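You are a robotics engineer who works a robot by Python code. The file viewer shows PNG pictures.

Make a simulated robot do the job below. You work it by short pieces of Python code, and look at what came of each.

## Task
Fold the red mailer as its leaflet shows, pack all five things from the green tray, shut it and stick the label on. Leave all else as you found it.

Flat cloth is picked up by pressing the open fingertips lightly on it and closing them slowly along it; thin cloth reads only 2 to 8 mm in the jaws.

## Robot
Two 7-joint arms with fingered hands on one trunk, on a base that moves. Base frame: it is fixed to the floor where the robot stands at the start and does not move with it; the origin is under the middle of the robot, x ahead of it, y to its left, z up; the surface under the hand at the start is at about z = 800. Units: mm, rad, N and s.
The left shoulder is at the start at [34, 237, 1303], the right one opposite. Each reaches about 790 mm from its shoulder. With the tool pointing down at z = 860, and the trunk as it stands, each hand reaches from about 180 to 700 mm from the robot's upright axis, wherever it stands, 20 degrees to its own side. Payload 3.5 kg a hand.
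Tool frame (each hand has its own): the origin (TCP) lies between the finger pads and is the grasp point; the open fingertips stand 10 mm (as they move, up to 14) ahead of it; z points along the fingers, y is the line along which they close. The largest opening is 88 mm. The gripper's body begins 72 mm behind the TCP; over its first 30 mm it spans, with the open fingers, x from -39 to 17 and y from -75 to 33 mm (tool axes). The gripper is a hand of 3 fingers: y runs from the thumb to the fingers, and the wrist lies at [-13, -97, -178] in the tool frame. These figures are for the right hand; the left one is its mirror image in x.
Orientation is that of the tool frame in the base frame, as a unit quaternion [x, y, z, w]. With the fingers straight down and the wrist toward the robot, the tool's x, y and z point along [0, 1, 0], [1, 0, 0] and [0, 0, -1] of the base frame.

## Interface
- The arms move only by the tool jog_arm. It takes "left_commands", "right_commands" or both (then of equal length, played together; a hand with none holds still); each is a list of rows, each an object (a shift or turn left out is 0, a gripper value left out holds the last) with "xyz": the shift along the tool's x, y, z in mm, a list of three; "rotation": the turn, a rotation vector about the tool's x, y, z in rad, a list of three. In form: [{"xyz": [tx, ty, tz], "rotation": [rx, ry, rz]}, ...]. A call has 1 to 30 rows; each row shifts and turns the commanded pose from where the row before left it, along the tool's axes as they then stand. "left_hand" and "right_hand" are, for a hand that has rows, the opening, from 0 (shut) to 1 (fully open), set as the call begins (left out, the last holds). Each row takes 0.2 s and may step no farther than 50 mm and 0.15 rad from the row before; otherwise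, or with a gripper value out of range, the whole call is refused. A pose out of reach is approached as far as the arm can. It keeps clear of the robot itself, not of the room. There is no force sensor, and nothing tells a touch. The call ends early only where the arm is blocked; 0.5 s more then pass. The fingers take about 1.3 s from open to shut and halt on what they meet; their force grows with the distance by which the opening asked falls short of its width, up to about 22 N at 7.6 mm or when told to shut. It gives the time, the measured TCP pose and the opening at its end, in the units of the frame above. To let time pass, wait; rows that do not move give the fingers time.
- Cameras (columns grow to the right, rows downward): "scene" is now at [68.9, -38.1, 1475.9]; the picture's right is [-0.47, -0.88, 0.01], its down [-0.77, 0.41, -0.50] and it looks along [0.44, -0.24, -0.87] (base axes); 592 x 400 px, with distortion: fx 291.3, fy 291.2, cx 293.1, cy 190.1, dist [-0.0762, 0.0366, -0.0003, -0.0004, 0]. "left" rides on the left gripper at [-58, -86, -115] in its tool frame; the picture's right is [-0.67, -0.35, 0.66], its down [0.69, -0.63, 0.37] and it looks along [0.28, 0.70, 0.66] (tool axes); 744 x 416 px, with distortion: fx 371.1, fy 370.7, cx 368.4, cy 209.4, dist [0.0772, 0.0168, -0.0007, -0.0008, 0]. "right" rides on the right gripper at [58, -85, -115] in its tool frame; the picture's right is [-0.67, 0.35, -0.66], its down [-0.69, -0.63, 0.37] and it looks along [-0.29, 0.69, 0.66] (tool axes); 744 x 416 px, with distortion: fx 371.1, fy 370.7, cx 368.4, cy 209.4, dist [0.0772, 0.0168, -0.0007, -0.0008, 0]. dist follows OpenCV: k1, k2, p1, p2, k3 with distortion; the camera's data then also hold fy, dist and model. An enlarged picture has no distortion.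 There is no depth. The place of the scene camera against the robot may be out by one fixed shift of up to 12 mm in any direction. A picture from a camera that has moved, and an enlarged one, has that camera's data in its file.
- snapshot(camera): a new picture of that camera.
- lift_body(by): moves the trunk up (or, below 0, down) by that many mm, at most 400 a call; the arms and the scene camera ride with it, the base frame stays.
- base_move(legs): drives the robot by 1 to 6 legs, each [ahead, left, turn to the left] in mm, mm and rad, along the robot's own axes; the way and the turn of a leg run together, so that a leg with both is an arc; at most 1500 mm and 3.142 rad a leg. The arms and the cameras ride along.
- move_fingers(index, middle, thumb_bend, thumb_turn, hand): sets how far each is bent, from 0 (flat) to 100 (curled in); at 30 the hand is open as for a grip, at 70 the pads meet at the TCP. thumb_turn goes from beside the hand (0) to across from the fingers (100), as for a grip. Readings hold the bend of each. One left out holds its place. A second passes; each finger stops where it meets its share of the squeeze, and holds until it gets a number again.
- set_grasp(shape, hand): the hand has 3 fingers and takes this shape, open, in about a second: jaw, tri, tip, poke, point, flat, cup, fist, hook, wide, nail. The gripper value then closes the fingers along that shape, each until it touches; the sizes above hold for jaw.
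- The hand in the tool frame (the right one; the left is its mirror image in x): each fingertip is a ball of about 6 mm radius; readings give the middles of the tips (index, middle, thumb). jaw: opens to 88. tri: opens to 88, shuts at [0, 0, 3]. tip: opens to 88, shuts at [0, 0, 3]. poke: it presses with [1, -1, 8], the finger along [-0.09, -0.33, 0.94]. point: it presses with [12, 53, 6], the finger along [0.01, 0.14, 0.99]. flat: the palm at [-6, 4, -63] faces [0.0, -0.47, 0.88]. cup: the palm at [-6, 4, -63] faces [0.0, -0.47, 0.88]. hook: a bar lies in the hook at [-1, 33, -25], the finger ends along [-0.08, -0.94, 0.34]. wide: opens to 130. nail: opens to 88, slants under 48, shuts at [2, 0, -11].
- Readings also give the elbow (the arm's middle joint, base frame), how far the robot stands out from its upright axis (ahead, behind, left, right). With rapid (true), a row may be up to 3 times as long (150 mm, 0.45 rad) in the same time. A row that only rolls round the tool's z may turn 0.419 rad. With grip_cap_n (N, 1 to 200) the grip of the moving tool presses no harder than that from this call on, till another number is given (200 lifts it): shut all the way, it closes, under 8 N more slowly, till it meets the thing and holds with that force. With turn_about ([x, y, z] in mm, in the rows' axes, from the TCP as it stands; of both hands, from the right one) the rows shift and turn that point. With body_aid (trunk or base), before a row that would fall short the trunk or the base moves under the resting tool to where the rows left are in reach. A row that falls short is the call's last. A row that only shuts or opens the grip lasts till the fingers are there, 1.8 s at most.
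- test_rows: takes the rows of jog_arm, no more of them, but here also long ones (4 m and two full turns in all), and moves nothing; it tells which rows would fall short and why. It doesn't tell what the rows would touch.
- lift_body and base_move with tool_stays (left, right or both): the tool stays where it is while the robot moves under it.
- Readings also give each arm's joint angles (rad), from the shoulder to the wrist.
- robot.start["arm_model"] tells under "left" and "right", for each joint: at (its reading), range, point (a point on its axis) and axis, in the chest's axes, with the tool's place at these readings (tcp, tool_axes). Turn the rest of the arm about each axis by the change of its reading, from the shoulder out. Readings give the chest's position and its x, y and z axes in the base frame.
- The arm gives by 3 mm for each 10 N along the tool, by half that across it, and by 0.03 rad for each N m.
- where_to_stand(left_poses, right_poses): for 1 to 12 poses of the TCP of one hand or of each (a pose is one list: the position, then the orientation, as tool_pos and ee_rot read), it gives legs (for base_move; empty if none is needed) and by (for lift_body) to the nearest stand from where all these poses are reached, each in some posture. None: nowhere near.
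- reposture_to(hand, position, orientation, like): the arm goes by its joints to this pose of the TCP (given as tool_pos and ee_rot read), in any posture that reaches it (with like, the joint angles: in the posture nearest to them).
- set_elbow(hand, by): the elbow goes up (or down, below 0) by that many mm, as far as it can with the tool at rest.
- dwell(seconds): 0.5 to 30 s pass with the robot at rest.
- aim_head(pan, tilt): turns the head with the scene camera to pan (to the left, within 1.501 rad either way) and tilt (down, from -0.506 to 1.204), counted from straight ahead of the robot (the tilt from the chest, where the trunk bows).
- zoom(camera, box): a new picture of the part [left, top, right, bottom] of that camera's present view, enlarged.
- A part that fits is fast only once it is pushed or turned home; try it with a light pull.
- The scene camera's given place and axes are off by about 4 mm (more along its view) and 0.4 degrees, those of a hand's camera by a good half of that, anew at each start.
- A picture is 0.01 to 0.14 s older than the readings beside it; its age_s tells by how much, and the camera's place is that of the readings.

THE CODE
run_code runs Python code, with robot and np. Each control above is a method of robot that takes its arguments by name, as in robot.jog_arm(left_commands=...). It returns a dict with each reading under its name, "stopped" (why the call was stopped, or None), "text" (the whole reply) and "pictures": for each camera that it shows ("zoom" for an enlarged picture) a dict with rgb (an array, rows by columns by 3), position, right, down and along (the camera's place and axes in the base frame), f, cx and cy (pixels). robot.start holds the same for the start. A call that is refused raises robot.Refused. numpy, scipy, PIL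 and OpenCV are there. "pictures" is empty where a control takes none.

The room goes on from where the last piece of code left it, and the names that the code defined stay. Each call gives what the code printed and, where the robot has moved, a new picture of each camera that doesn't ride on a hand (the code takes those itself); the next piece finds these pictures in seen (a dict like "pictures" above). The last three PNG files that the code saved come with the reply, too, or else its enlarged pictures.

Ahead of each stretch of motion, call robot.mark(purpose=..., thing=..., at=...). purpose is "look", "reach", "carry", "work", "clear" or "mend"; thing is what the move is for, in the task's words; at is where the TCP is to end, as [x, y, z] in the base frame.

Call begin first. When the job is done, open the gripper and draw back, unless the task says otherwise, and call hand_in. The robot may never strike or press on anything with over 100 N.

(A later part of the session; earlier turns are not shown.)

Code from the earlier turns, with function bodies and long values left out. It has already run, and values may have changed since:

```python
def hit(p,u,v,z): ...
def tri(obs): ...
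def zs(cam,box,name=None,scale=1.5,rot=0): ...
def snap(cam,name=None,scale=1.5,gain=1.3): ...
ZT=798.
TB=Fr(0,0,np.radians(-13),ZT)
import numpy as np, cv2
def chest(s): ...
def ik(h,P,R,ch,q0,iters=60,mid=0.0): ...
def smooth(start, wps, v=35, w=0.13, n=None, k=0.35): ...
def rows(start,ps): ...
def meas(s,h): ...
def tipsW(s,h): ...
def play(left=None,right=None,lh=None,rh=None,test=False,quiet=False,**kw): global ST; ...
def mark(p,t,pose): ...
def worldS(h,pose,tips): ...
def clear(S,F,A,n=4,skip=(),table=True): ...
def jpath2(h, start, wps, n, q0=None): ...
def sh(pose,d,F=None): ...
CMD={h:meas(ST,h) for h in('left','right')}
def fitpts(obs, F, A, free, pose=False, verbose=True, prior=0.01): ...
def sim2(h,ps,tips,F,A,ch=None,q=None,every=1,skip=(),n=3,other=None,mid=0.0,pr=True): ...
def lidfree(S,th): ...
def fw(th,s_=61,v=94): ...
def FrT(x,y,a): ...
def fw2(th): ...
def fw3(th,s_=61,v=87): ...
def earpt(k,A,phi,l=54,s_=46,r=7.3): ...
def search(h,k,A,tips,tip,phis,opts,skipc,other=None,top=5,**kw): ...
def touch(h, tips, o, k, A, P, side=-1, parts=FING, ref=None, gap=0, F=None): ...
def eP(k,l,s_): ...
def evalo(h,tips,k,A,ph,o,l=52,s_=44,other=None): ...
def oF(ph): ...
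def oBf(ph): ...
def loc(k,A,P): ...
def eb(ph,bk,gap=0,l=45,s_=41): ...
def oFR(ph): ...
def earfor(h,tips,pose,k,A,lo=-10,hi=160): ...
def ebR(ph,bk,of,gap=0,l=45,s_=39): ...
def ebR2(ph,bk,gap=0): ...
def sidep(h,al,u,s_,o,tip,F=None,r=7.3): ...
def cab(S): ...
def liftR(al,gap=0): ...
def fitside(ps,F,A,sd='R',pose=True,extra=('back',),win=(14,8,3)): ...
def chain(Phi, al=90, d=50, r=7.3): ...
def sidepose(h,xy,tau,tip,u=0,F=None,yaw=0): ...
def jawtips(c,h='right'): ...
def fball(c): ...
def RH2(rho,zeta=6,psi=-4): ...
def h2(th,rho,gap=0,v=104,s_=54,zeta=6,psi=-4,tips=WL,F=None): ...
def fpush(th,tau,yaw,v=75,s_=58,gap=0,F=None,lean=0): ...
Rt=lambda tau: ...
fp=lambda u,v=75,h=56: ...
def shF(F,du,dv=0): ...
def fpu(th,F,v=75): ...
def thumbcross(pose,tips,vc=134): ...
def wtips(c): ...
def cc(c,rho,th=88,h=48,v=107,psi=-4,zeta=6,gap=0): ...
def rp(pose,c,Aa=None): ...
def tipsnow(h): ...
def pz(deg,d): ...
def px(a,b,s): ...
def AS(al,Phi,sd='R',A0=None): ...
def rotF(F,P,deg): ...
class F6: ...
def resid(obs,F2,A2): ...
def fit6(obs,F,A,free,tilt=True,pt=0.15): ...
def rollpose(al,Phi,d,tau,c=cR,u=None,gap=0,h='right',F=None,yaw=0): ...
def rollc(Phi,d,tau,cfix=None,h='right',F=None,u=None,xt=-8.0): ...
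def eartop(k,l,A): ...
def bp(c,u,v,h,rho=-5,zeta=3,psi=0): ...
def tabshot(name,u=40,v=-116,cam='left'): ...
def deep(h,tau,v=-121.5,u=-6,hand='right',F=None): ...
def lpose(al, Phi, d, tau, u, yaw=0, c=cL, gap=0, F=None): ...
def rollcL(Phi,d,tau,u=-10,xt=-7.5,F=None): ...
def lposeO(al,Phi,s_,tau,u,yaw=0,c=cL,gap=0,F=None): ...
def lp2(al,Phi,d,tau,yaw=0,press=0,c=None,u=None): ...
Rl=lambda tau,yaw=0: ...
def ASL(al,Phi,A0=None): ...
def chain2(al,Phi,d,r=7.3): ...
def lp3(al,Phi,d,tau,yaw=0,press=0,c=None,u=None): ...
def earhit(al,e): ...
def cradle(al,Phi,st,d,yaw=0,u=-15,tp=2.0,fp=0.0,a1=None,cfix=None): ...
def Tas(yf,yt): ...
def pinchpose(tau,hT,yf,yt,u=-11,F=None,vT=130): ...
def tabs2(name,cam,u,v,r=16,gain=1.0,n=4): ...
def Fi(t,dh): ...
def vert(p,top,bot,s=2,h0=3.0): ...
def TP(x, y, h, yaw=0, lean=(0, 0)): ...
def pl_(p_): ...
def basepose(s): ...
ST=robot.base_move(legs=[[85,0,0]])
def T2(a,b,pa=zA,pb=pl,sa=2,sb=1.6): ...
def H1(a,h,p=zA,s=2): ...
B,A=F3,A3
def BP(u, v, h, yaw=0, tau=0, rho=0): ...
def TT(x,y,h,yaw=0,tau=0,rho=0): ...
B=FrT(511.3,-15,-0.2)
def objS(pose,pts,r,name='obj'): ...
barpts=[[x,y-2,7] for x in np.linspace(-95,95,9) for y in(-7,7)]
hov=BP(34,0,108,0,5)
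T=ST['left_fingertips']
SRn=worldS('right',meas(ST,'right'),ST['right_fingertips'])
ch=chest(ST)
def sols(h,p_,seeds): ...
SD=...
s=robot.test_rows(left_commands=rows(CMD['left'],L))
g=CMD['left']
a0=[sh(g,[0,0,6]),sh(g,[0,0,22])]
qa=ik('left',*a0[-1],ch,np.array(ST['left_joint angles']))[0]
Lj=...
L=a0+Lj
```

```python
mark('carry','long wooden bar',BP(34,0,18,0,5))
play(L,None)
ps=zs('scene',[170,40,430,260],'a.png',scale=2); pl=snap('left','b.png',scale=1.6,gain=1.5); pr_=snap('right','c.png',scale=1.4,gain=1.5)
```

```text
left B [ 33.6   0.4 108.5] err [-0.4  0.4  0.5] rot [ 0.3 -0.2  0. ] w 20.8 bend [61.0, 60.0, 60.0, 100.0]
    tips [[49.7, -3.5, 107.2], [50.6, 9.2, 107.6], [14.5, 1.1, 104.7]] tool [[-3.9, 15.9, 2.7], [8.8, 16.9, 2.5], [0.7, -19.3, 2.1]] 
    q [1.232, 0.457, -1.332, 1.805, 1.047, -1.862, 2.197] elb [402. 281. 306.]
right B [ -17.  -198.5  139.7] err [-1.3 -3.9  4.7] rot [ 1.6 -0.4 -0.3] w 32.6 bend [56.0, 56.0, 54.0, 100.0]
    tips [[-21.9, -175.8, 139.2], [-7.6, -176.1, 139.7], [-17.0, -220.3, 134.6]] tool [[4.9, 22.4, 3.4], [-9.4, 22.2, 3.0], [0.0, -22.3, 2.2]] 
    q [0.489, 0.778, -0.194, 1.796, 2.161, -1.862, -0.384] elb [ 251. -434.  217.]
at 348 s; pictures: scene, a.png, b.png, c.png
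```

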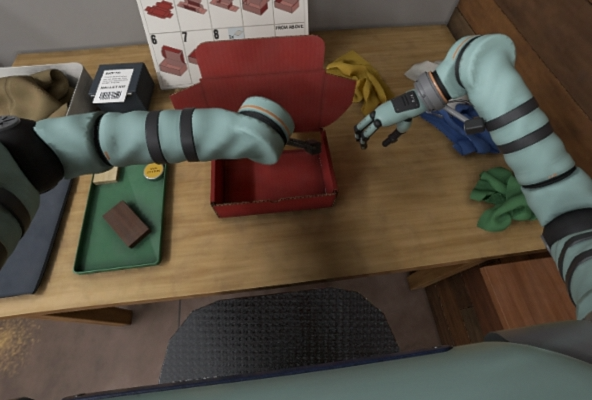

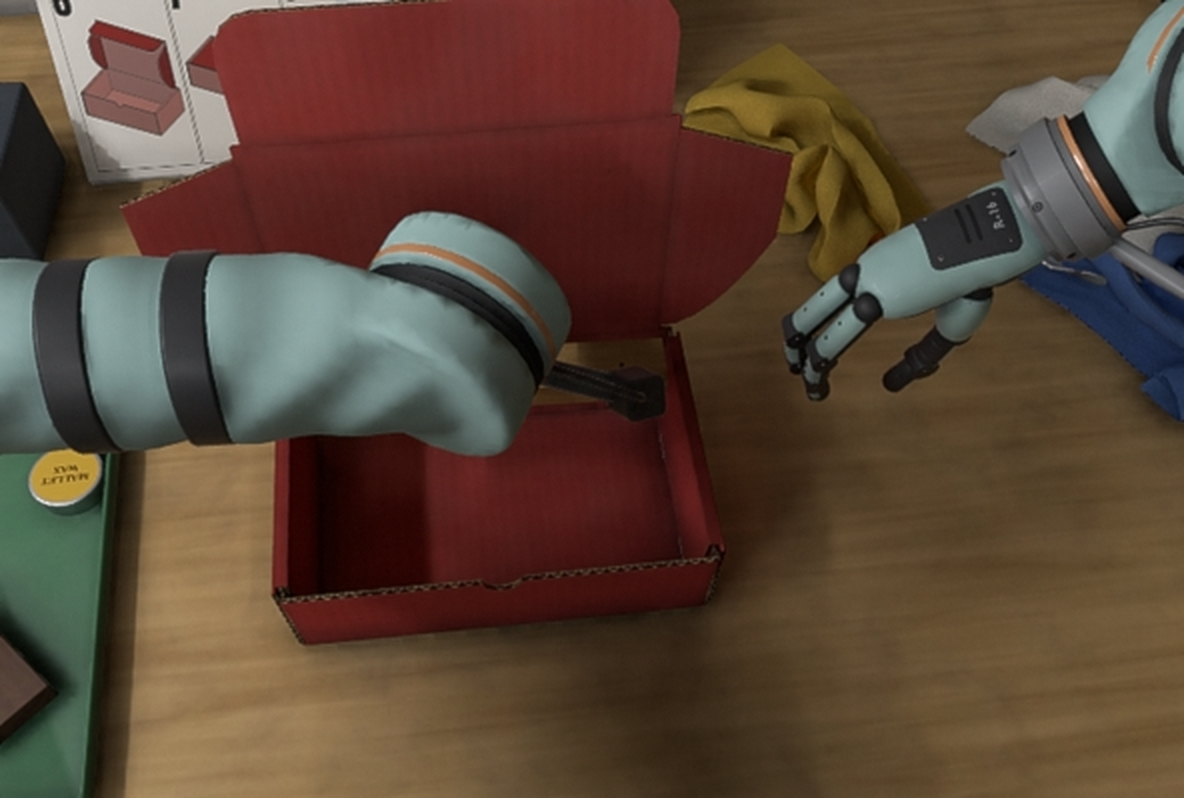

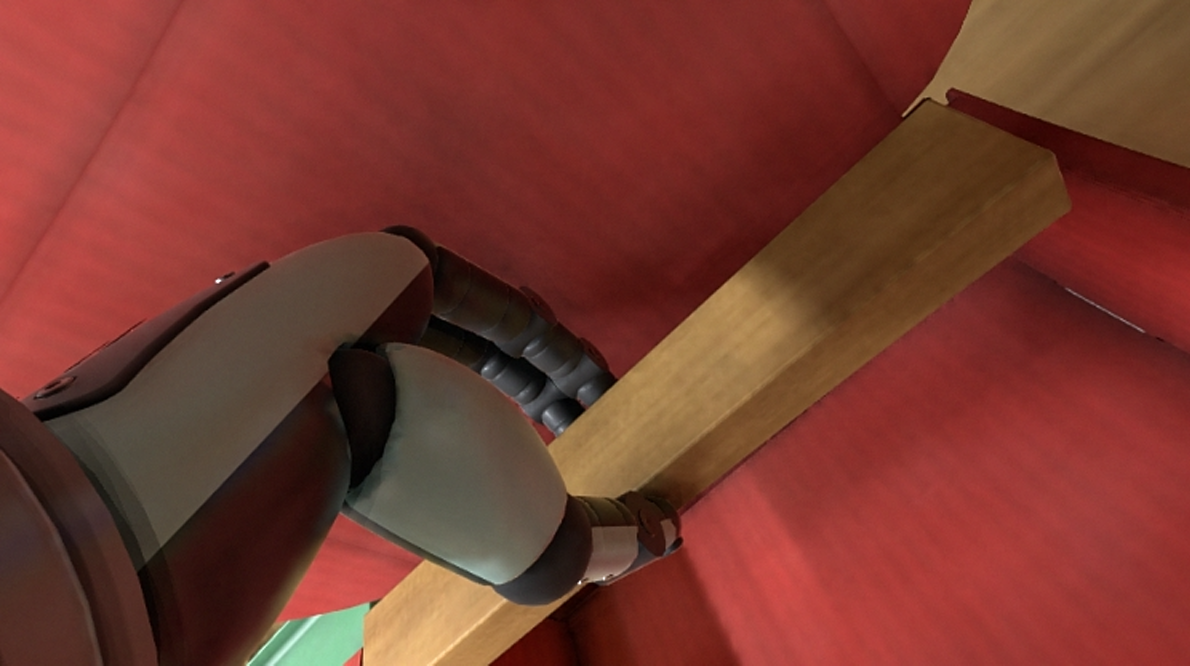

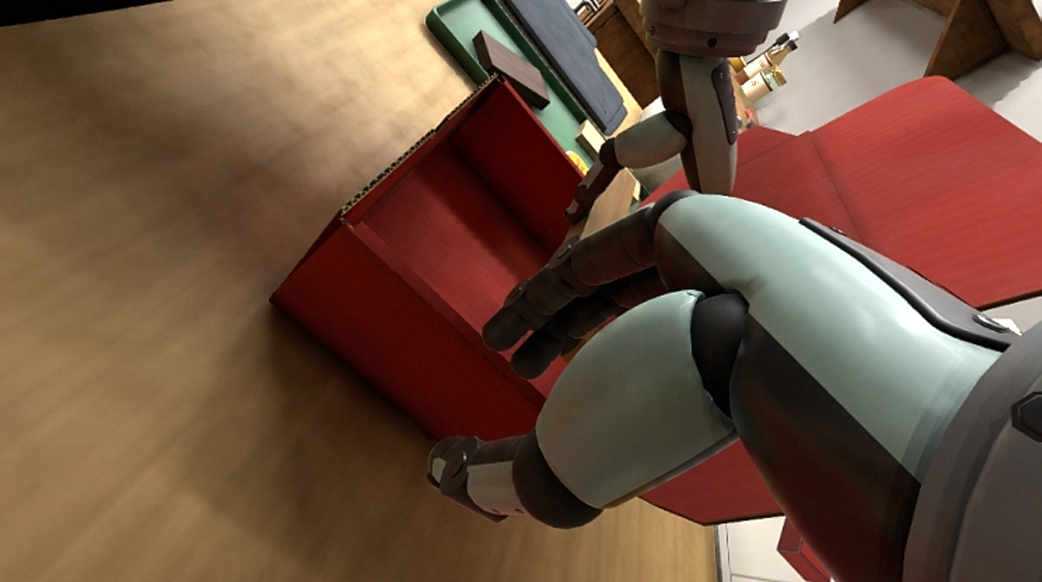

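```python
pB=BP(35,0,17.3,0,5)
L1=[BP(34.5,0,h_,0,5) for h_ in(90,62,38,24)]+[pB,pB]
play(L1,None)
if not ST['stopped']:
    pre=TT(610,371,75,0)
    L2=[pB,sh(pB,[-0.5,0,8]),sh(pB,[-1.5,0,32]),sh(pB,[-6,2,64]),BP(18,14,112,0,5)]
    L3=smooth(L2[-1],[TT(505,90,135,0,5),TT(515,210,135,0,3),TT(570,330,110,0,1),pre],v=44,w=0.12)
    q,SL=sim2('left',L2,jawtips(47,'left'),B,A,every=1,n=1,other=SRn)
    q,SL=sim2('left',L3,wtips(144),B,A,q=q,every=1,n=1)
    pr_=snap('right','c.png',scale=1.4,gain=1.5);  pl=snap('left','b.png',scale=1.6,gain=1.5)
```

```text
left B [33.9 -0.6 19.9] err [-1.1 -0.6  2.6] rot [ 0.   0.  -0.1] w 20.9 bend [61.0, 61.0, 57.0, 100.0]
    tips [[50.0, -4.6, 18.6], [50.3, 8.8, 18.3], [14.6, -2.1, 16.5]] tool [[-3.9, 15.9, 2.7], [9.5, 16.2, 3.0], [-1.5, -19.5, 1.7]] 
    q [1.131, 0.386, -1.461, 1.62, 0.806, -1.628, 2.161] elb [387. 273. 268.]
right B [ -17.  -198.5  139.7] err [-1.3 -3.9  4.7] rot [ 1.6 -0.4 -0.3] w 32.6 bend [56.0, 56.0, 54.0, 100.0]
    tips [[-21.9, -175.8, 139.2], [-7.6, -176.1, 139.7], [-17.0, -220.3, 134.6]] tool [[4.9, 22.4, 3.4], [-9.4, 22.2, 3.0], [0.0, -22.3, 2.2]] 
    q [0.49, 0.78, -0.194, 1.798, 2.162, -1.864, -0.384] elb [ 249. -439.  217.]
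0 [ 1.13  0.38 -1.47  1.59  0.8  -1.6   2.15] e0/0 elb [388. 270. 266.] wr [434.  -2. 186.] [('base:thumbT', 1)] ('cam', 'index2', 88)
1 [ 1.14  0.38 -1.46  1.61  0.82 -1.63  2.15] e0/0 elb [390. 272. 269.] wr [434.  -2. 194.] [('back:middle2', 4)] ('cam', 'index2', 86)
2 [ 1.16  0.41 -1.42  1.67  0.88 -1.69  2.16] e0/0 elb [394. 276. 279.] wr [433.  -2. 218.] [('lid:middle2', 7)] ('cam', 'index2', 83)
3 [ 1.2   0.44 -1.38  1.76  0.97 -1.79  2.19] e0/0 elb [399. 283. 291.] wr [428.   0. 250.] [('lid:middle2', 14)] ('cam', 'index2', 90)
4 [ 1.22  0.5  -1.33  1.88  1.06 -1.9   2.23] e0/0 elb [401. 298. 304.] wr [417.  12. 281.] [('lid:middle2', 27)] ('cam', 'index1', 113)
0 [ 1.2   0.58 -1.33  1.97  1.07 -1.91  2.24] e0/0 elb [397. 321. 308.] wr [411.  35. 287.] [('lid:middleT', -5)] 
1 [ 1.17  0.71 -1.31  2.1   1.08 -1.91  2.24] e0/0 elb [386. 360. 318.] wr [401.  74. 296.] [('lid:middleT', 6)] 
2 [ 1.14  0.86 -1.29  2.2   1.07 -1.84  2.19] e0/0 elb [368. 399. 330.] wr [396. 114. 303.] [('wingL:middleT', 12)] 
3 [ 1.11  1.   -1.27  2.25  1.04 -1.72  2.09] e0/0 elb [345. 435. 344.] wr [400. 155. 305.] [('wingL:middleT', 10)] 
4 [ 1.07  1.14 -1.25  2.26  1.   -1.56  1.97] e0/0 elb [319. 465. 360.] wr [406. 197. 306.] [('wingL:indexT', 17)] 
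5 [ 1.03  1.26 -1.24  2.22  0.98 -1.39  1.83] e0/0 elb [294. 486. 375.] wr [418. 236. 304.] [('wingL:index2', 51)] 
6 [ 1.01  1.33 -1.23  2.14  0.96 -1.21  1.68] e0/0 elb [277. 498. 385.] wr [435. 274. 298.] [('wingL:index1', 85)] 
7 [ 0.99  1.38 -1.24  2.03  0.98 -1.06  1.53] e0/0 elb [267. 505. 391.] wr [454. 311. 292.] [('table:thumbT', 116)] 
8 [ 0.99  1.39 -1.26  1.9   1.01 -0.91  1.37] e0/0 elb [264. 506. 392.] wr [475. 346. 281.] [('table:thumbT', 105)] 
9 [ 0.99  1.34 -1.28  1.72  1.06 -0.8   1.21] e0/0 elb [274. 500. 382.] wr [501. 372. 262.] [('table:middleT', 85)] 
10 [ 1.    1.31 -1.3   1.63  1.1  -0.75  1.13] e0/0 elb [280. 496. 377.] wr [513. 384. 253.] [('table:middleT', 75)]
at 350 s; pictures: scene, c.png, b.png
```

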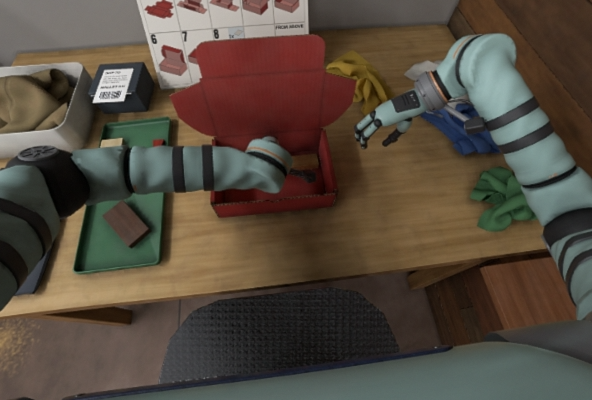

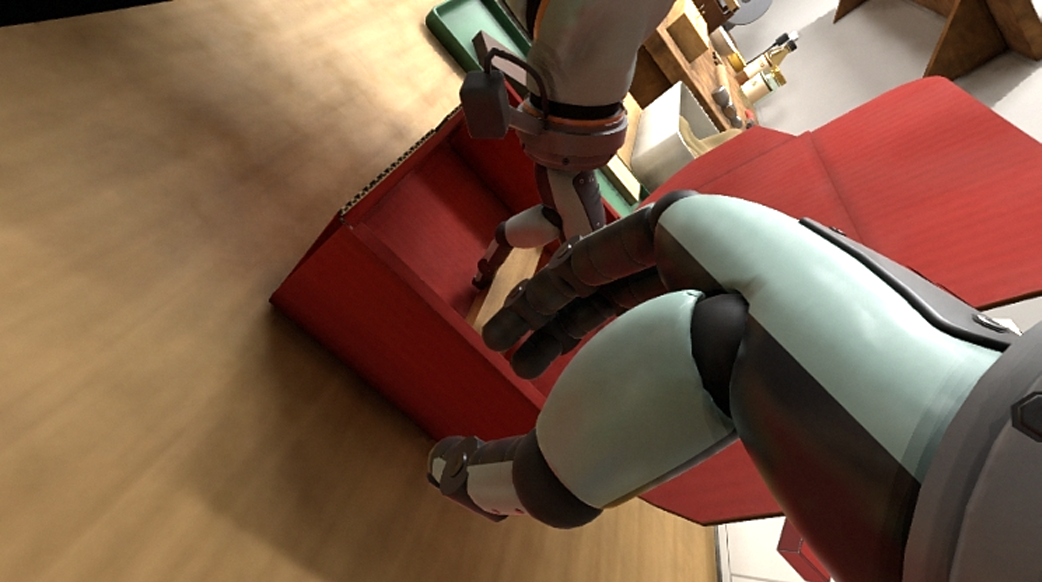

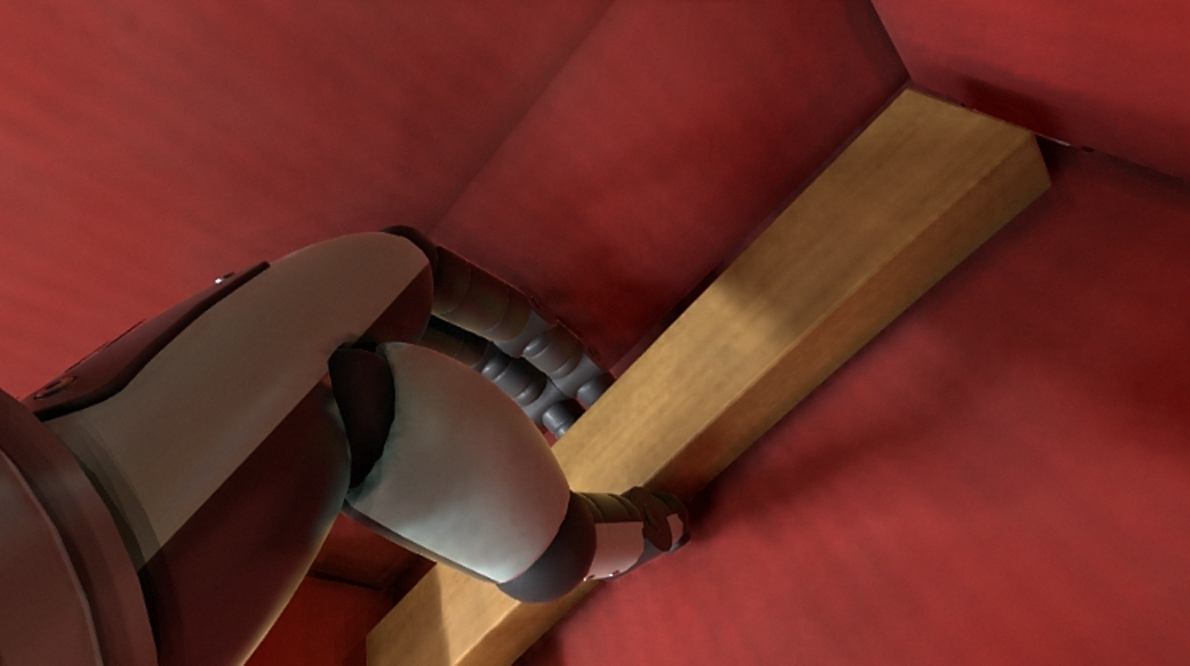

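```python
L2=[pB,sh(pB,[-0.5,0,8]),sh(pB,[-1.5,0,32]),sh(pB,[-6,2,64]),BP(16,18,110,0,5),TT(510,40,126,0,5),TT(498,82,134,0,4)]
L3=smooth(L2[-1],[TT(500,160,138,0,3),TT(520,250,132,0,2),TT(575,340,104,0,1),pre],v=44,w=0.12)
q,SL=sim2('left',L3,wtips(144),B,A,every=2,n=1,q=q)
mark('clear','long wooden bar',L2[-1]); play(L2,None,lh=(48-13)/131,quiet=True)
if not ST['stopped']:
    mark('reach','pale wooden block',TT(610,371,0)); play(L3,None,lh=1.0)
print(TB.l(tipsW(ST,'left')).round(1))
ps=zs('scene',[170,40,430,260],'a.png',scale=2); pl=snap('left','b.png',scale=1.6,gain=1.3); zA=zs('scene',[60,100,190,230],'c.png',scale=2)
```

```text
0 [ 1.11  0.87 -1.26  2.23  1.1  -1.88  2.18] e0/0 elb [362. 405. 325.] wr [391. 119. 306.] [('wingL:middleT', 21)] 
2 [ 1.03  1.16 -1.2   2.28  1.02 -1.58  1.95] e0/0 elb [311. 470. 356.] wr [401. 202. 309.] [('wingL:indexT', 26)] 
4 [ 0.96  1.35 -1.17  2.17  0.98 -1.23  1.66] e0/0 elb [268. 503. 383.] wr [428. 279. 301.] [('wingL:index2', 92)] 
6 [ 0.94  1.38 -1.2   1.9   1.02 -0.93  1.35] e0/0 elb [260. 508. 386.] wr [473. 347. 280.] [('table:thumbT', 104)] 
8 [ 0.96  1.3  -1.24  1.63  1.11 -0.77  1.11] e0/0 elb [277. 497. 370.] wr [513. 384. 253.] [('table:middleT', 75)] 
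left B [ 97.1 384.6  75.7] err [-0.2 -1.8  0.7] rot [-0.1 -0.1  0. ] w 130.0 bend [13.0, 15.0, 0.0, 100.0]
    tips [[167.7, 379.7, 88.0], [168.8, 393.7, 86.6], [26.6, 385.0, 88.7]] tool [[-5.2, 70.6, -12.2], [8.8, 71.7, -10.8], [0.7, -70.5, -13.1]] 
    q [0.986, 1.318, -1.286, 1.649, 1.093, -0.75, 1.136] elb [275. 498. 376.]
right B [ -15.  -198.1  140.7] err [ 0.8 -3.5  5.7] rot [ 1.4 -0.4 -0.3] w 32.6 bend [56.0, 56.0, 54.0, 100.0]
    tips [[-19.8, -175.5, 140.2], [-5.5, -175.7, 140.7], [-15.0, -219.9, 135.6]] tool [[4.9, 22.4, 3.4], [-9.4, 22.2, 3.0], [0.0, -22.3, 2.2]] 
    q [0.485, 0.763, -0.18, 1.792, 2.159, -1.887, -0.375] elb [ 251. -431.  212.]
[[680.4 364.1  88. ]
 [681.4 378.1  86.6]
 [539.2 369.9  88.7]]
at 356 s; pictures: scene, a.png, b.png, c.png
```

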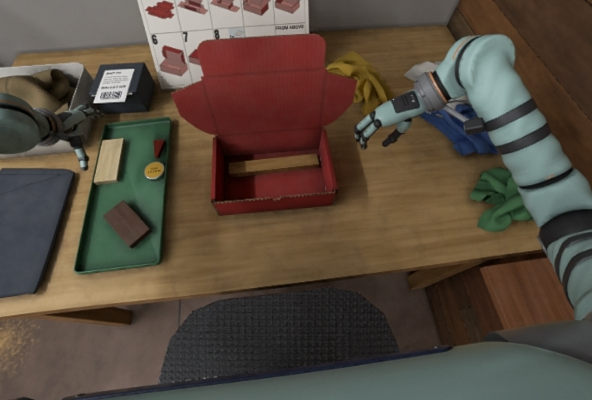

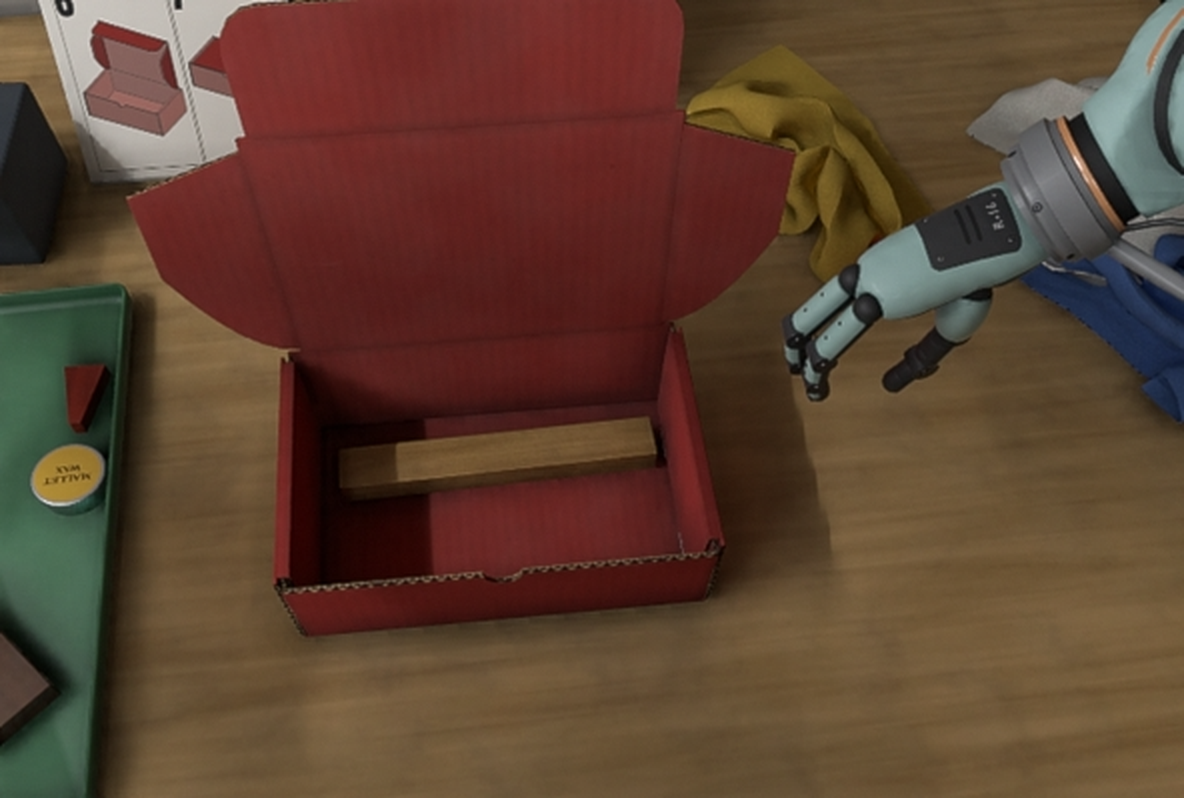

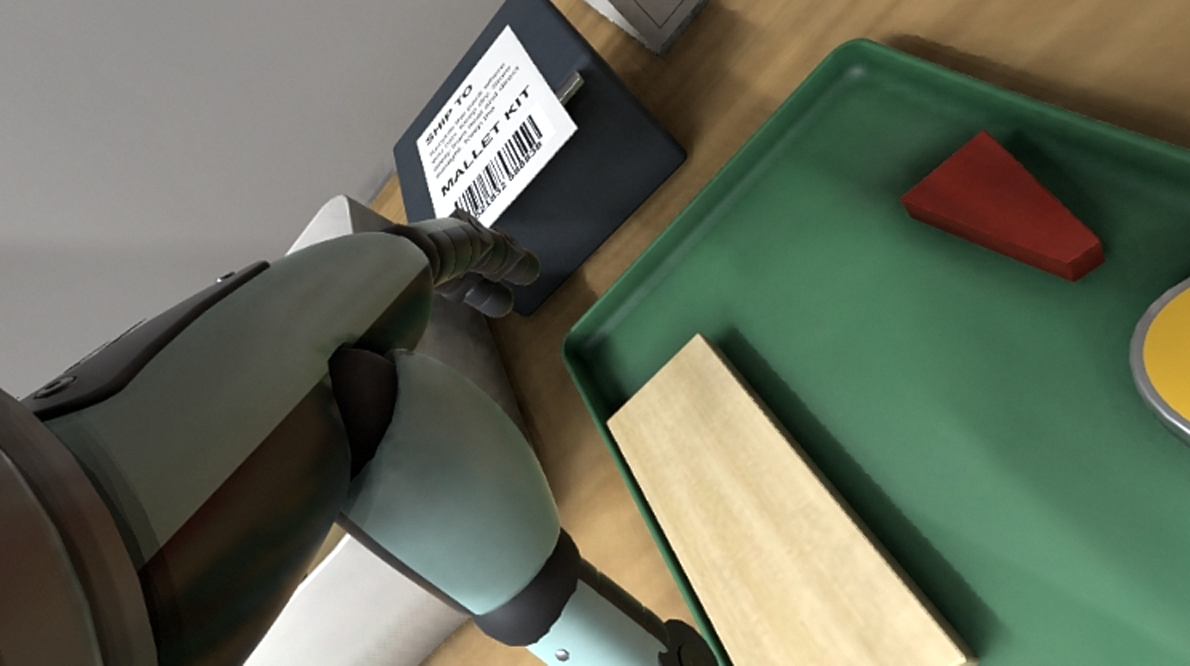

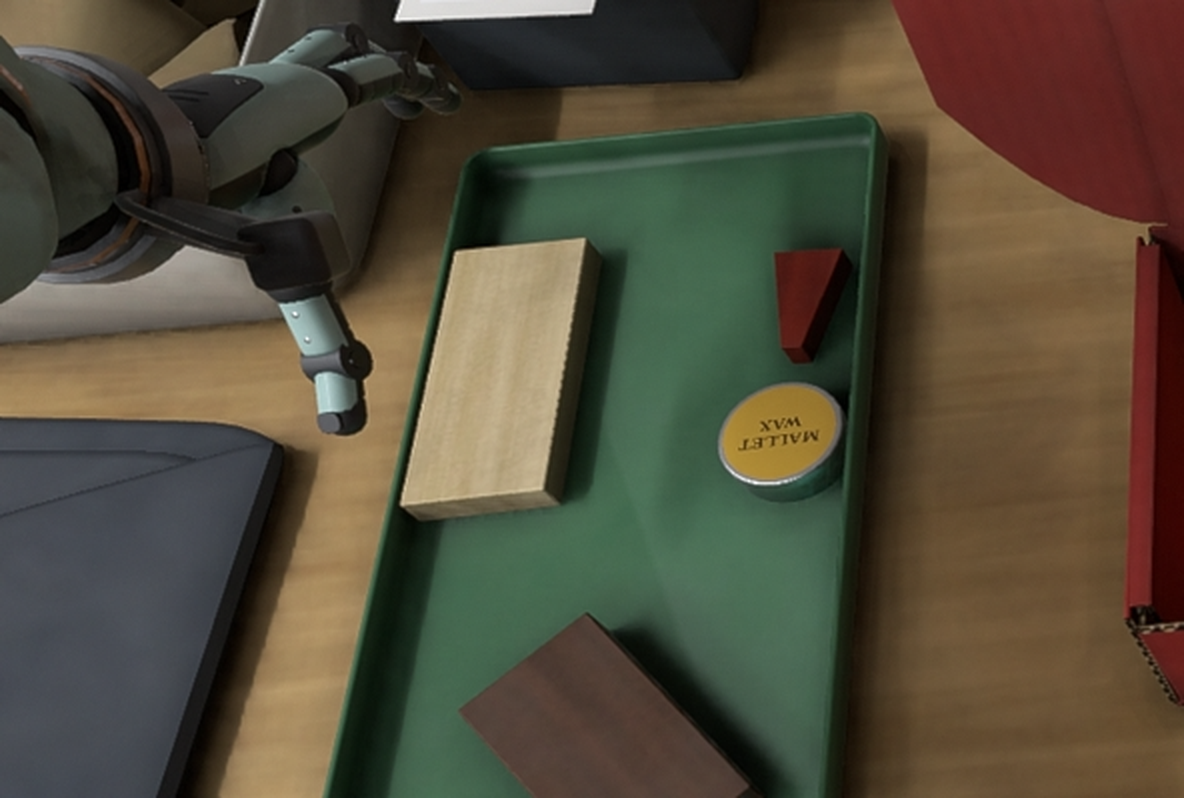

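```python
def T2(a,b,pa,pb,sa=2,sb=1.6):
    X,e=tri([(pa,*px(*a,sa)),(pb,*px(*b,sb))]); return TB.l(X).round(1).tolist(),float(e[0])
for n,a,b in [('pale fr',(586,238),(698,334)),('pale fl',(455,250),(607,421)),('wedge L r',(842,248),(982,130)),('wedge L l',(775,253),(902,200)),('wedge s l',(784,348),(1071,259)),('wedge s r',(803,346),(1098,239))]:
    print(n,T2(a,b,zA,pl))
print('pale',[H1(a,14,zA) for a in((545,490),(401,506),(455,250),(586,238))])
zC=zs('scene',[80,50,170,120],'b.png',scale=2); zD=zs('left',[220,0,420,150],'c.png',scale=2)
obs=[(ps,'outL',[-78.4,197.5,-1.1],*px(275,582,2)),(ps,'outR',[-78.4,-197.5,-1.1],*px(724,538,2)),(ps,'front',[-76.7,120.6,-1.1],*px(306,635,2)),(ps,'front',[-76.7,-120.6,-1.1],*px(708,599,2)),
(ps,'outL',[78.4,197.5,-1.1],*px(281,359,2)),(ps,'outR',[78.4,-197.5,-1.1],*px(679,329,2)),(ps,'front',[-149.9,120.6],*px(281,590,2)),(ps,'front',[-149.9,-120.6],*px(720,547,2))]
F2,A2=fitpts(obs,B,A,['front'],pose=True)
print('bar',[F2.l(hit(ps,*px(*a,2),ZT+20)).round(1)[:2].tolist() for a in((339,449),(340,488),(650,417),(656,454))])
```

```text
pale fr ([668.0, 347.0, 13.5], 0.8)
pale fl ([664.9, 396.5, 16.4], 0.7)
wedge L r ([650.7, 242.7, 14.5], 1.1)
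wedge L l ([651.3, 269.6, 14.1], 1.1)
wedge s l ([603.3, 261.0, 15.0], 0.8)
wedge s r ([603.8, 254.1, 14.2], 1.0)
pale [[548.8, 343.6], [547.6, 395.5], [668.0, 398.4], [668.6, 346.9]]
res [ 0.9  1.6  0.1  2.9  3.2  0.6 -4.8 -0.4  0.1 -1.5 -0.1 -2.6  1.5 -0.5 -1.   0.7] TB [517.5 -14.6] ang -0.28 {'front': 86.9}
bar [[44.0, 99.2], [14.3, 98.8], [48.3, -106.1], [19.1, -105.6]]
at 356 s; pictures: b.png, c.png
```

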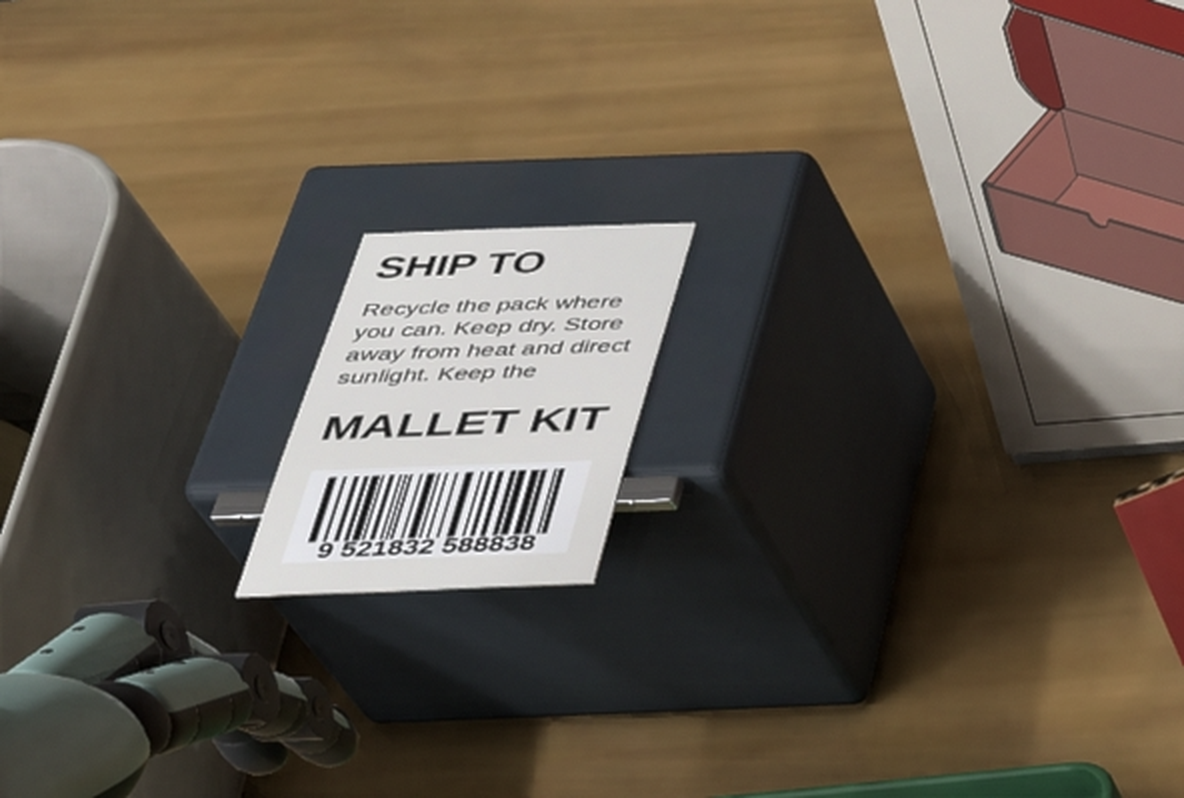

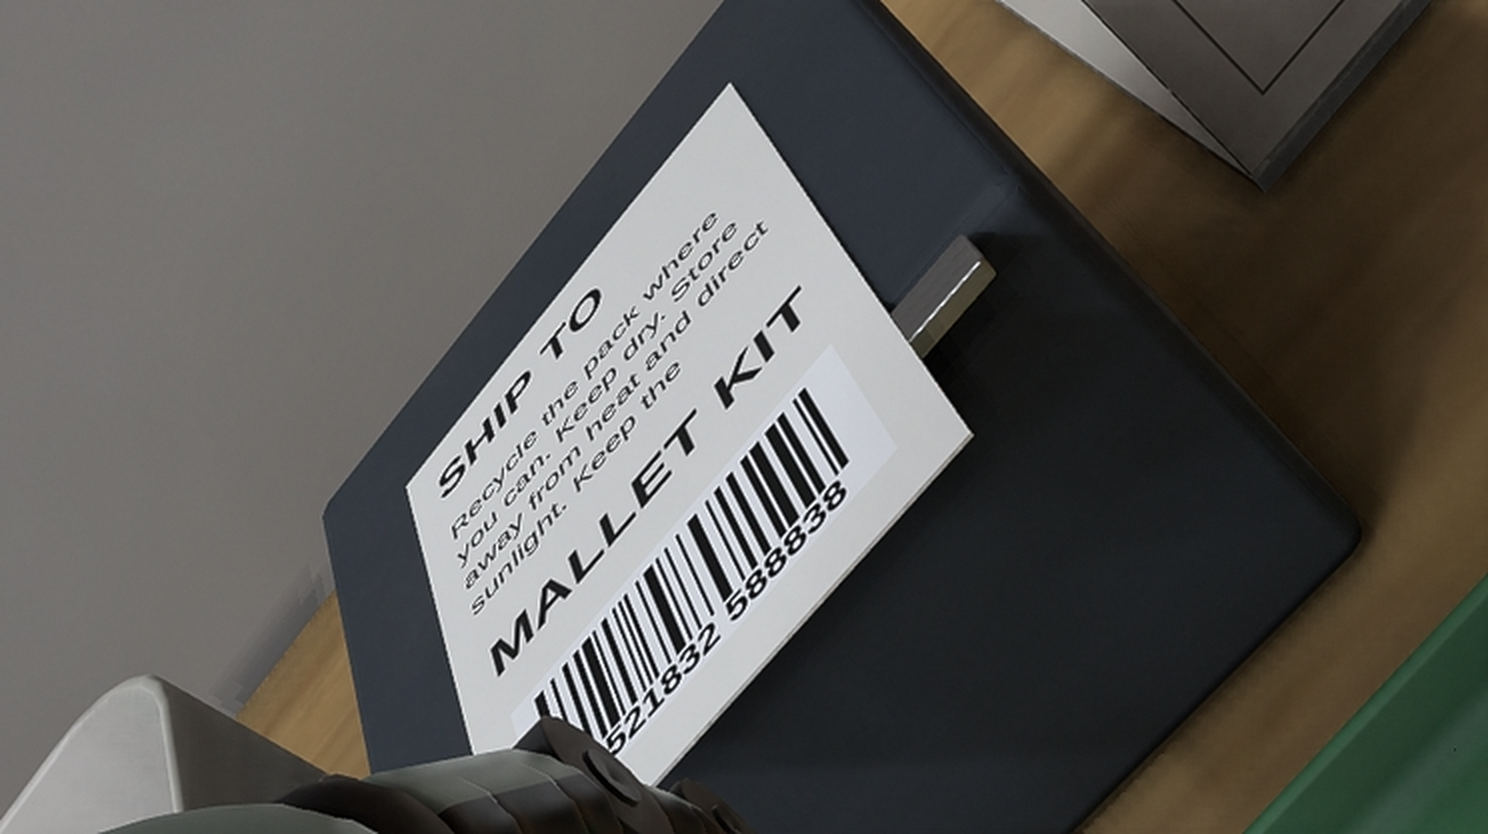

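```python
LAB={}
for n,a,b in [('fr',(695,223),(730,83)),('fl',(363,234),(405,487)),('nr',(594,584),(972,434)),('bar end',(678,497),(990,262)),('top fr',(722,472),(1017,187)),('bot fr',(862,700),(1362,535))]:
    LAB[n]=T2(a,b,zC,zD,2,2); print(n,LAB[n])
hL=LAB['nr'][0][2]; print('nl',H1((235,598),hL,zC))
B=FrT(516.7,-14.8,-0.28); A=dict(A,front=87)
g=TT(608.3,372,-0.5,-0.8)
print(TB.l(g[0]+np.array(ST['left_fingertips'])@g[1].T).round(1))
L=[sh(g,[0,0,h_]) for h_ in(58,36,18,7,0)]
mark('reach','pale wooden block',g)
play(L,None); print(TB.l(tipsW(ST,'left')).round(1))
pl=snap('left','b.png',scale=1.6,gain=1.3); zA=zs('scene',[70,120,160,200],'c.png',scale=2)
```

```text
fr ([844.9, 318.4, 73.7], 0.3)
fl ([849.1, 394.7, 73.7], 0.1)
nr ([731.6, 324.9, 72.4], 0.4)
bar end ([758.1, 311.3, 70.4], 0.8)
top fr ([765.8, 303.2, 69.7], 0.7)
bot fr ([763.6, 302.3, -0.3], 0.6)
nl [735.7, 401.4]
[[678.8 365.8  11.7]
 [680.1 379.8  10.3]
 [537.8 373.7  12.6]]
left B [ 86.8 384.7   3.2] err [-2.9 -2.6  3.7] rot [-0.2  0.3  0.3] w 130.0 bend [13.0, 15.0, 0.0, 100.0]
    tips [[157.5, 379.3, 15.0], [158.6, 393.3, 13.6], [16.3, 385.2, 17.0]] tool [[-5.2, 70.6, -12.2], [8.8, 71.7, -10.8], [0.2, -70.6, -13.4]] 
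    q [0.871, 1.182, -1.285, 1.485, 0.941, -0.63, 1.122] elb [282. 482. 333.]
right B [ -22.2 -198.7  139.9] err [-1.3 -3.8  4.9] rot [ 1.6 -0.5 -0.3] w 32.6 bend [56.0, 56.0, 54.0, 100.0]
    tips [[-27.1, -176.0, 139.4], [-12.8, -176.3, 139.9], [-22.1, -220.5, 134.8]] tool [[4.9, 22.4, 3.4], [-9.4, 22.2, 3.0], [0.0, -22.3, 2.2]] 
    q [0.487, 0.761, -0.18, 1.791, 2.159, -1.887, -0.377] elb [ 251. -431.  212.]
[[676.  363.7  15. ]
 [677.2 377.7  13.6]
 [534.9 370.3  17. ]]
at 357 s; pictures: scene, b.png, c.png
```

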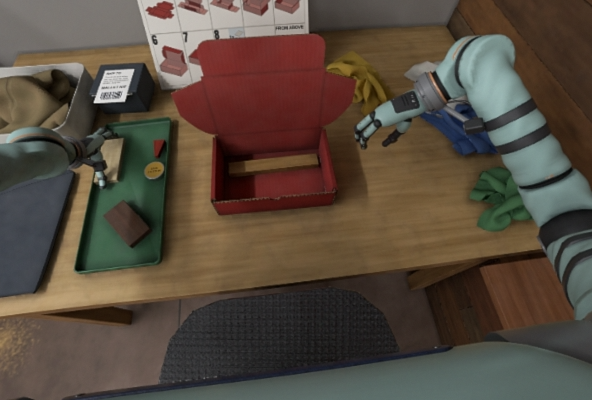

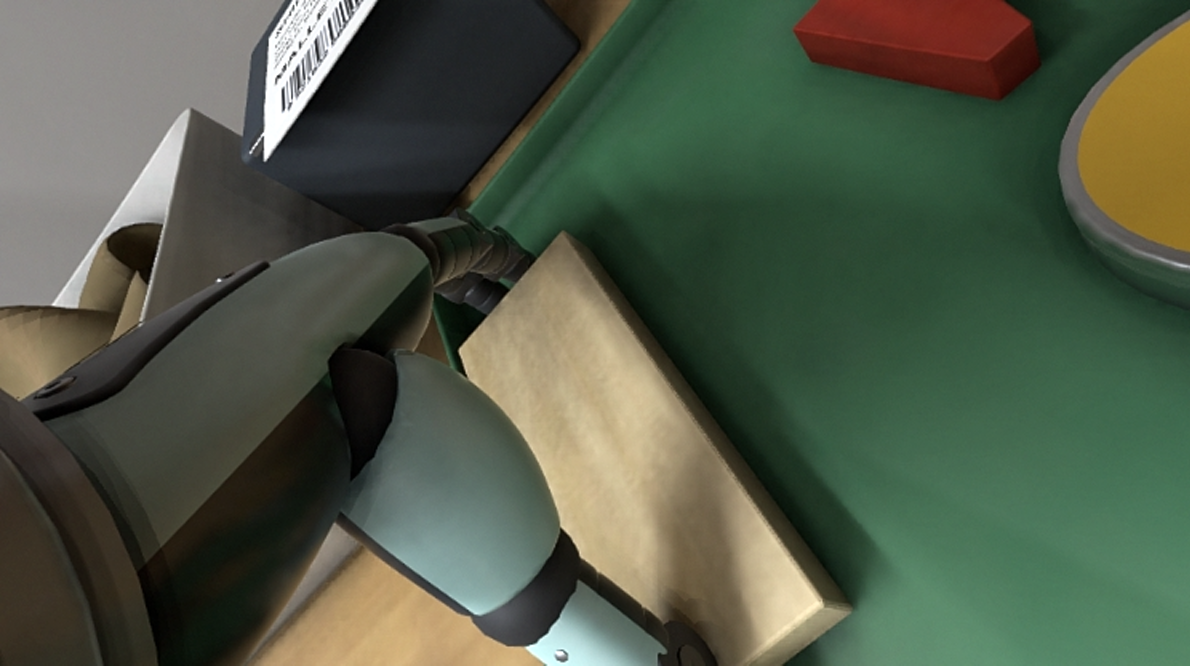

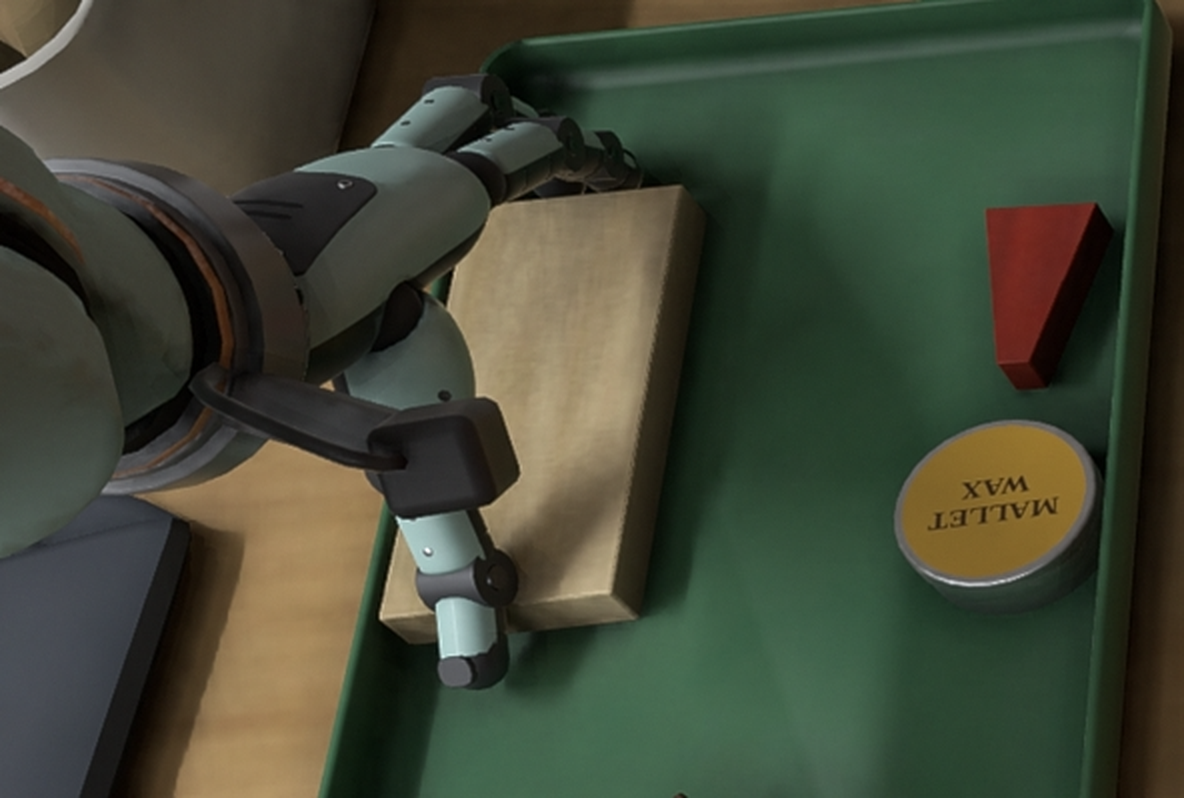

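```python
g2=TT(611,374,-4,-0.8,0.8)
play([g2],None,quiet=True); print(TB.l(tipsW(ST,'left')).round(1))
play([g2],None,lh=0.0); print(TB.l(tipsW(ST,'left')).round(1))
pl=snap('left','b.png',scale=1.6,gain=1.3); zA=zs('scene',[70,120,160,200],'c.png',scale=2)
```

```text
[[679.3 365.2  11.7]
 [680.5 378.6  10.7]
 [537.  370.3  13. ]]
left B [ 90.9 386.3   2.8] err [-1.5 -3.   6.8] rot [-0.1  0.3  0.3] w 127.5 bend [13.0, 17.0, 0.0, 100.0]
    tips [[161.5, 381.3, 16.3], [159.7, 395.7, 11.5], [19.1, 385.8, 14.7]] tool [[-4.7, 70.8, -12.9], [9.7, 68.9, -8.1], [-0.7, -71.7, -12.5]] 
    q [0.867, 1.173, -1.279, 1.471, 0.923, -0.62, 1.124] elb [281. 480. 332.]
right B [ -22.4 -199.2  139.9] err [-1.5 -4.3  4.9] rot [ 1.6 -0.5 -0.3] w 32.6 bend [56.0, 56.0, 54.0, 100.0]
    tips [[-27.3, -176.6, 139.4], [-13.0, -176.8, 139.9], [-22.3, -221.0, 134.8]] tool [[4.9, 22.4, 3.4], [-9.4, 22.2, 3.0], [0.0, -22.3, 2.2]] 
    q [0.487, 0.761, -0.18, 1.789, 2.159, -1.887, -0.377] elb [ 251. -431.  212.]
[[680.1 365.7  16.3]
 [678.4 380.1  11.5]
 [537.7 370.9  14.7]]
at 359 s; pictures: scene, b.png, c.png
```

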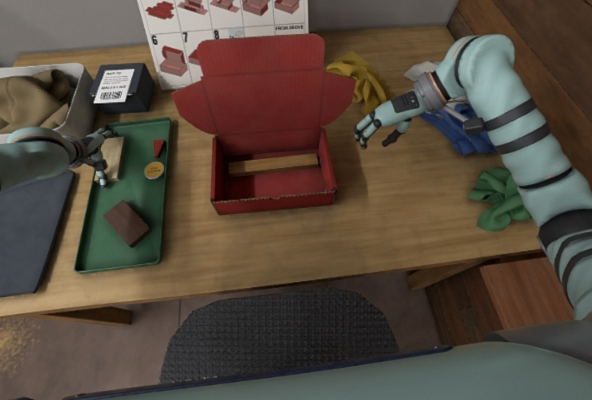

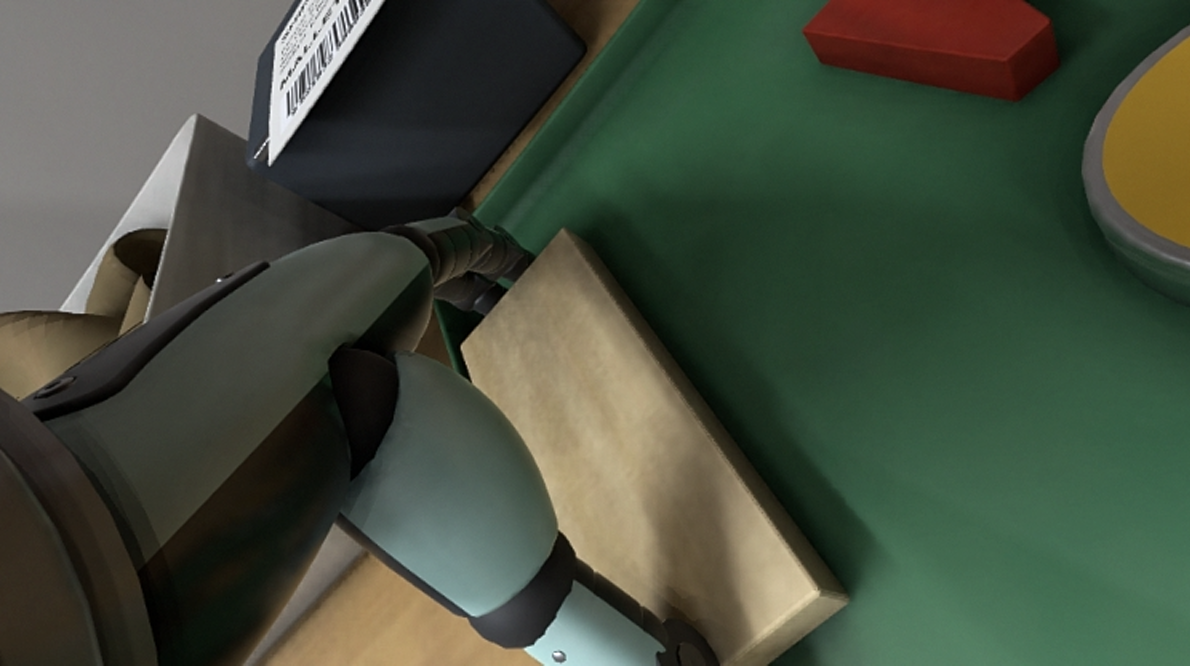

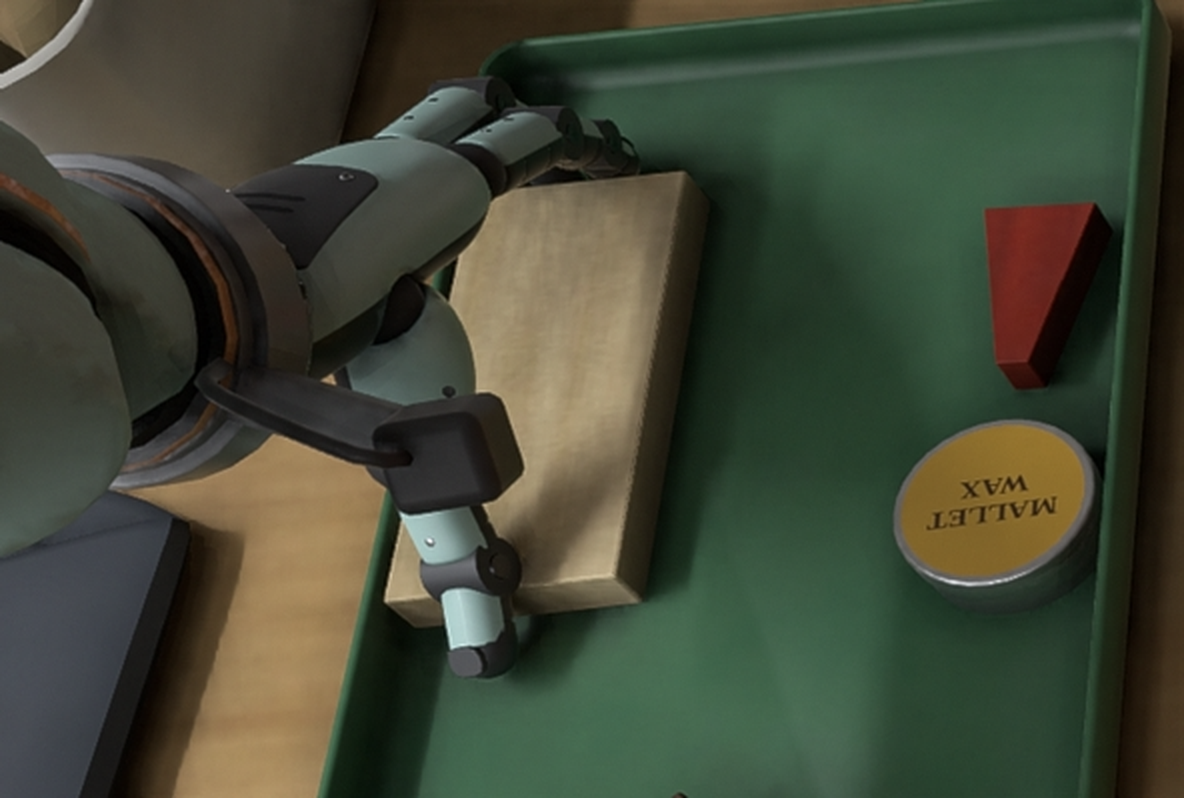

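```python
L=[TT(610,373,0,-0.8,0.8),TT(609.5,368,1.5,-0.8,0.8),TT(609,359,2,-0.8,0.8),TT(609,350,3,-0.8,0.8),TT(609,346,7,-0.8,0.8),TT(609,344,13,-0.8,0.8),TT(609,343,20,-0.8,0.8)]
mark('carry','pale wooden block',BP(-15,-25,0,-90))
play(L,None); print(TB.l(tipsW(ST,'left')).round(1))
pl=snap('left','b.png',scale=1.6,gain=1.3); zA=zs('scene',[70,120,160,200],'c.png',scale=2)
```

```text
left B [ 88.7 357.7  21.6] err [-1.9 -0.6  1.6] rot [-0.1 -0.   0.3] w 119.1 bend [18.0, 22.0, 0.0, 100.0]
    tips [[153.3, 352.1, 30.5], [149.7, 367.4, 26.7], [24.9, 358.1, 27.6]] tool [[-5.4, 64.8, -8.0], [9.9, 61.1, -4.2], [0.2, -63.7, -6.9]] 
    q [0.871, 1.176, -1.232, 1.587, 0.892, -0.752, 1.237] elb [285. 483. 331.]
right B [ -20.6 -196.6  139.5] err [ 0.3 -1.7  4.5] rot [ 1.4 -0.4 -0.3] w 32.6 bend [56.0, 56.0, 54.0, 100.0]
    tips [[-25.5, -174.0, 139.0], [-11.2, -174.2, 139.5], [-20.6, -218.5, 134.4]] tool [[4.9, 22.4, 3.4], [-9.4, 22.2, 3.0], [0.0, -22.3, 2.2]] 
    q [0.485, 0.763, -0.18, 1.794, 2.159, -1.887, -0.375] elb [ 251. -431.  212.]
[[671.8 336.5  30.5]
 [668.2 351.8  26.7]
 [543.3 343.2  27.6]]
at 361 s; pictures: scene, b.png, c.png
```

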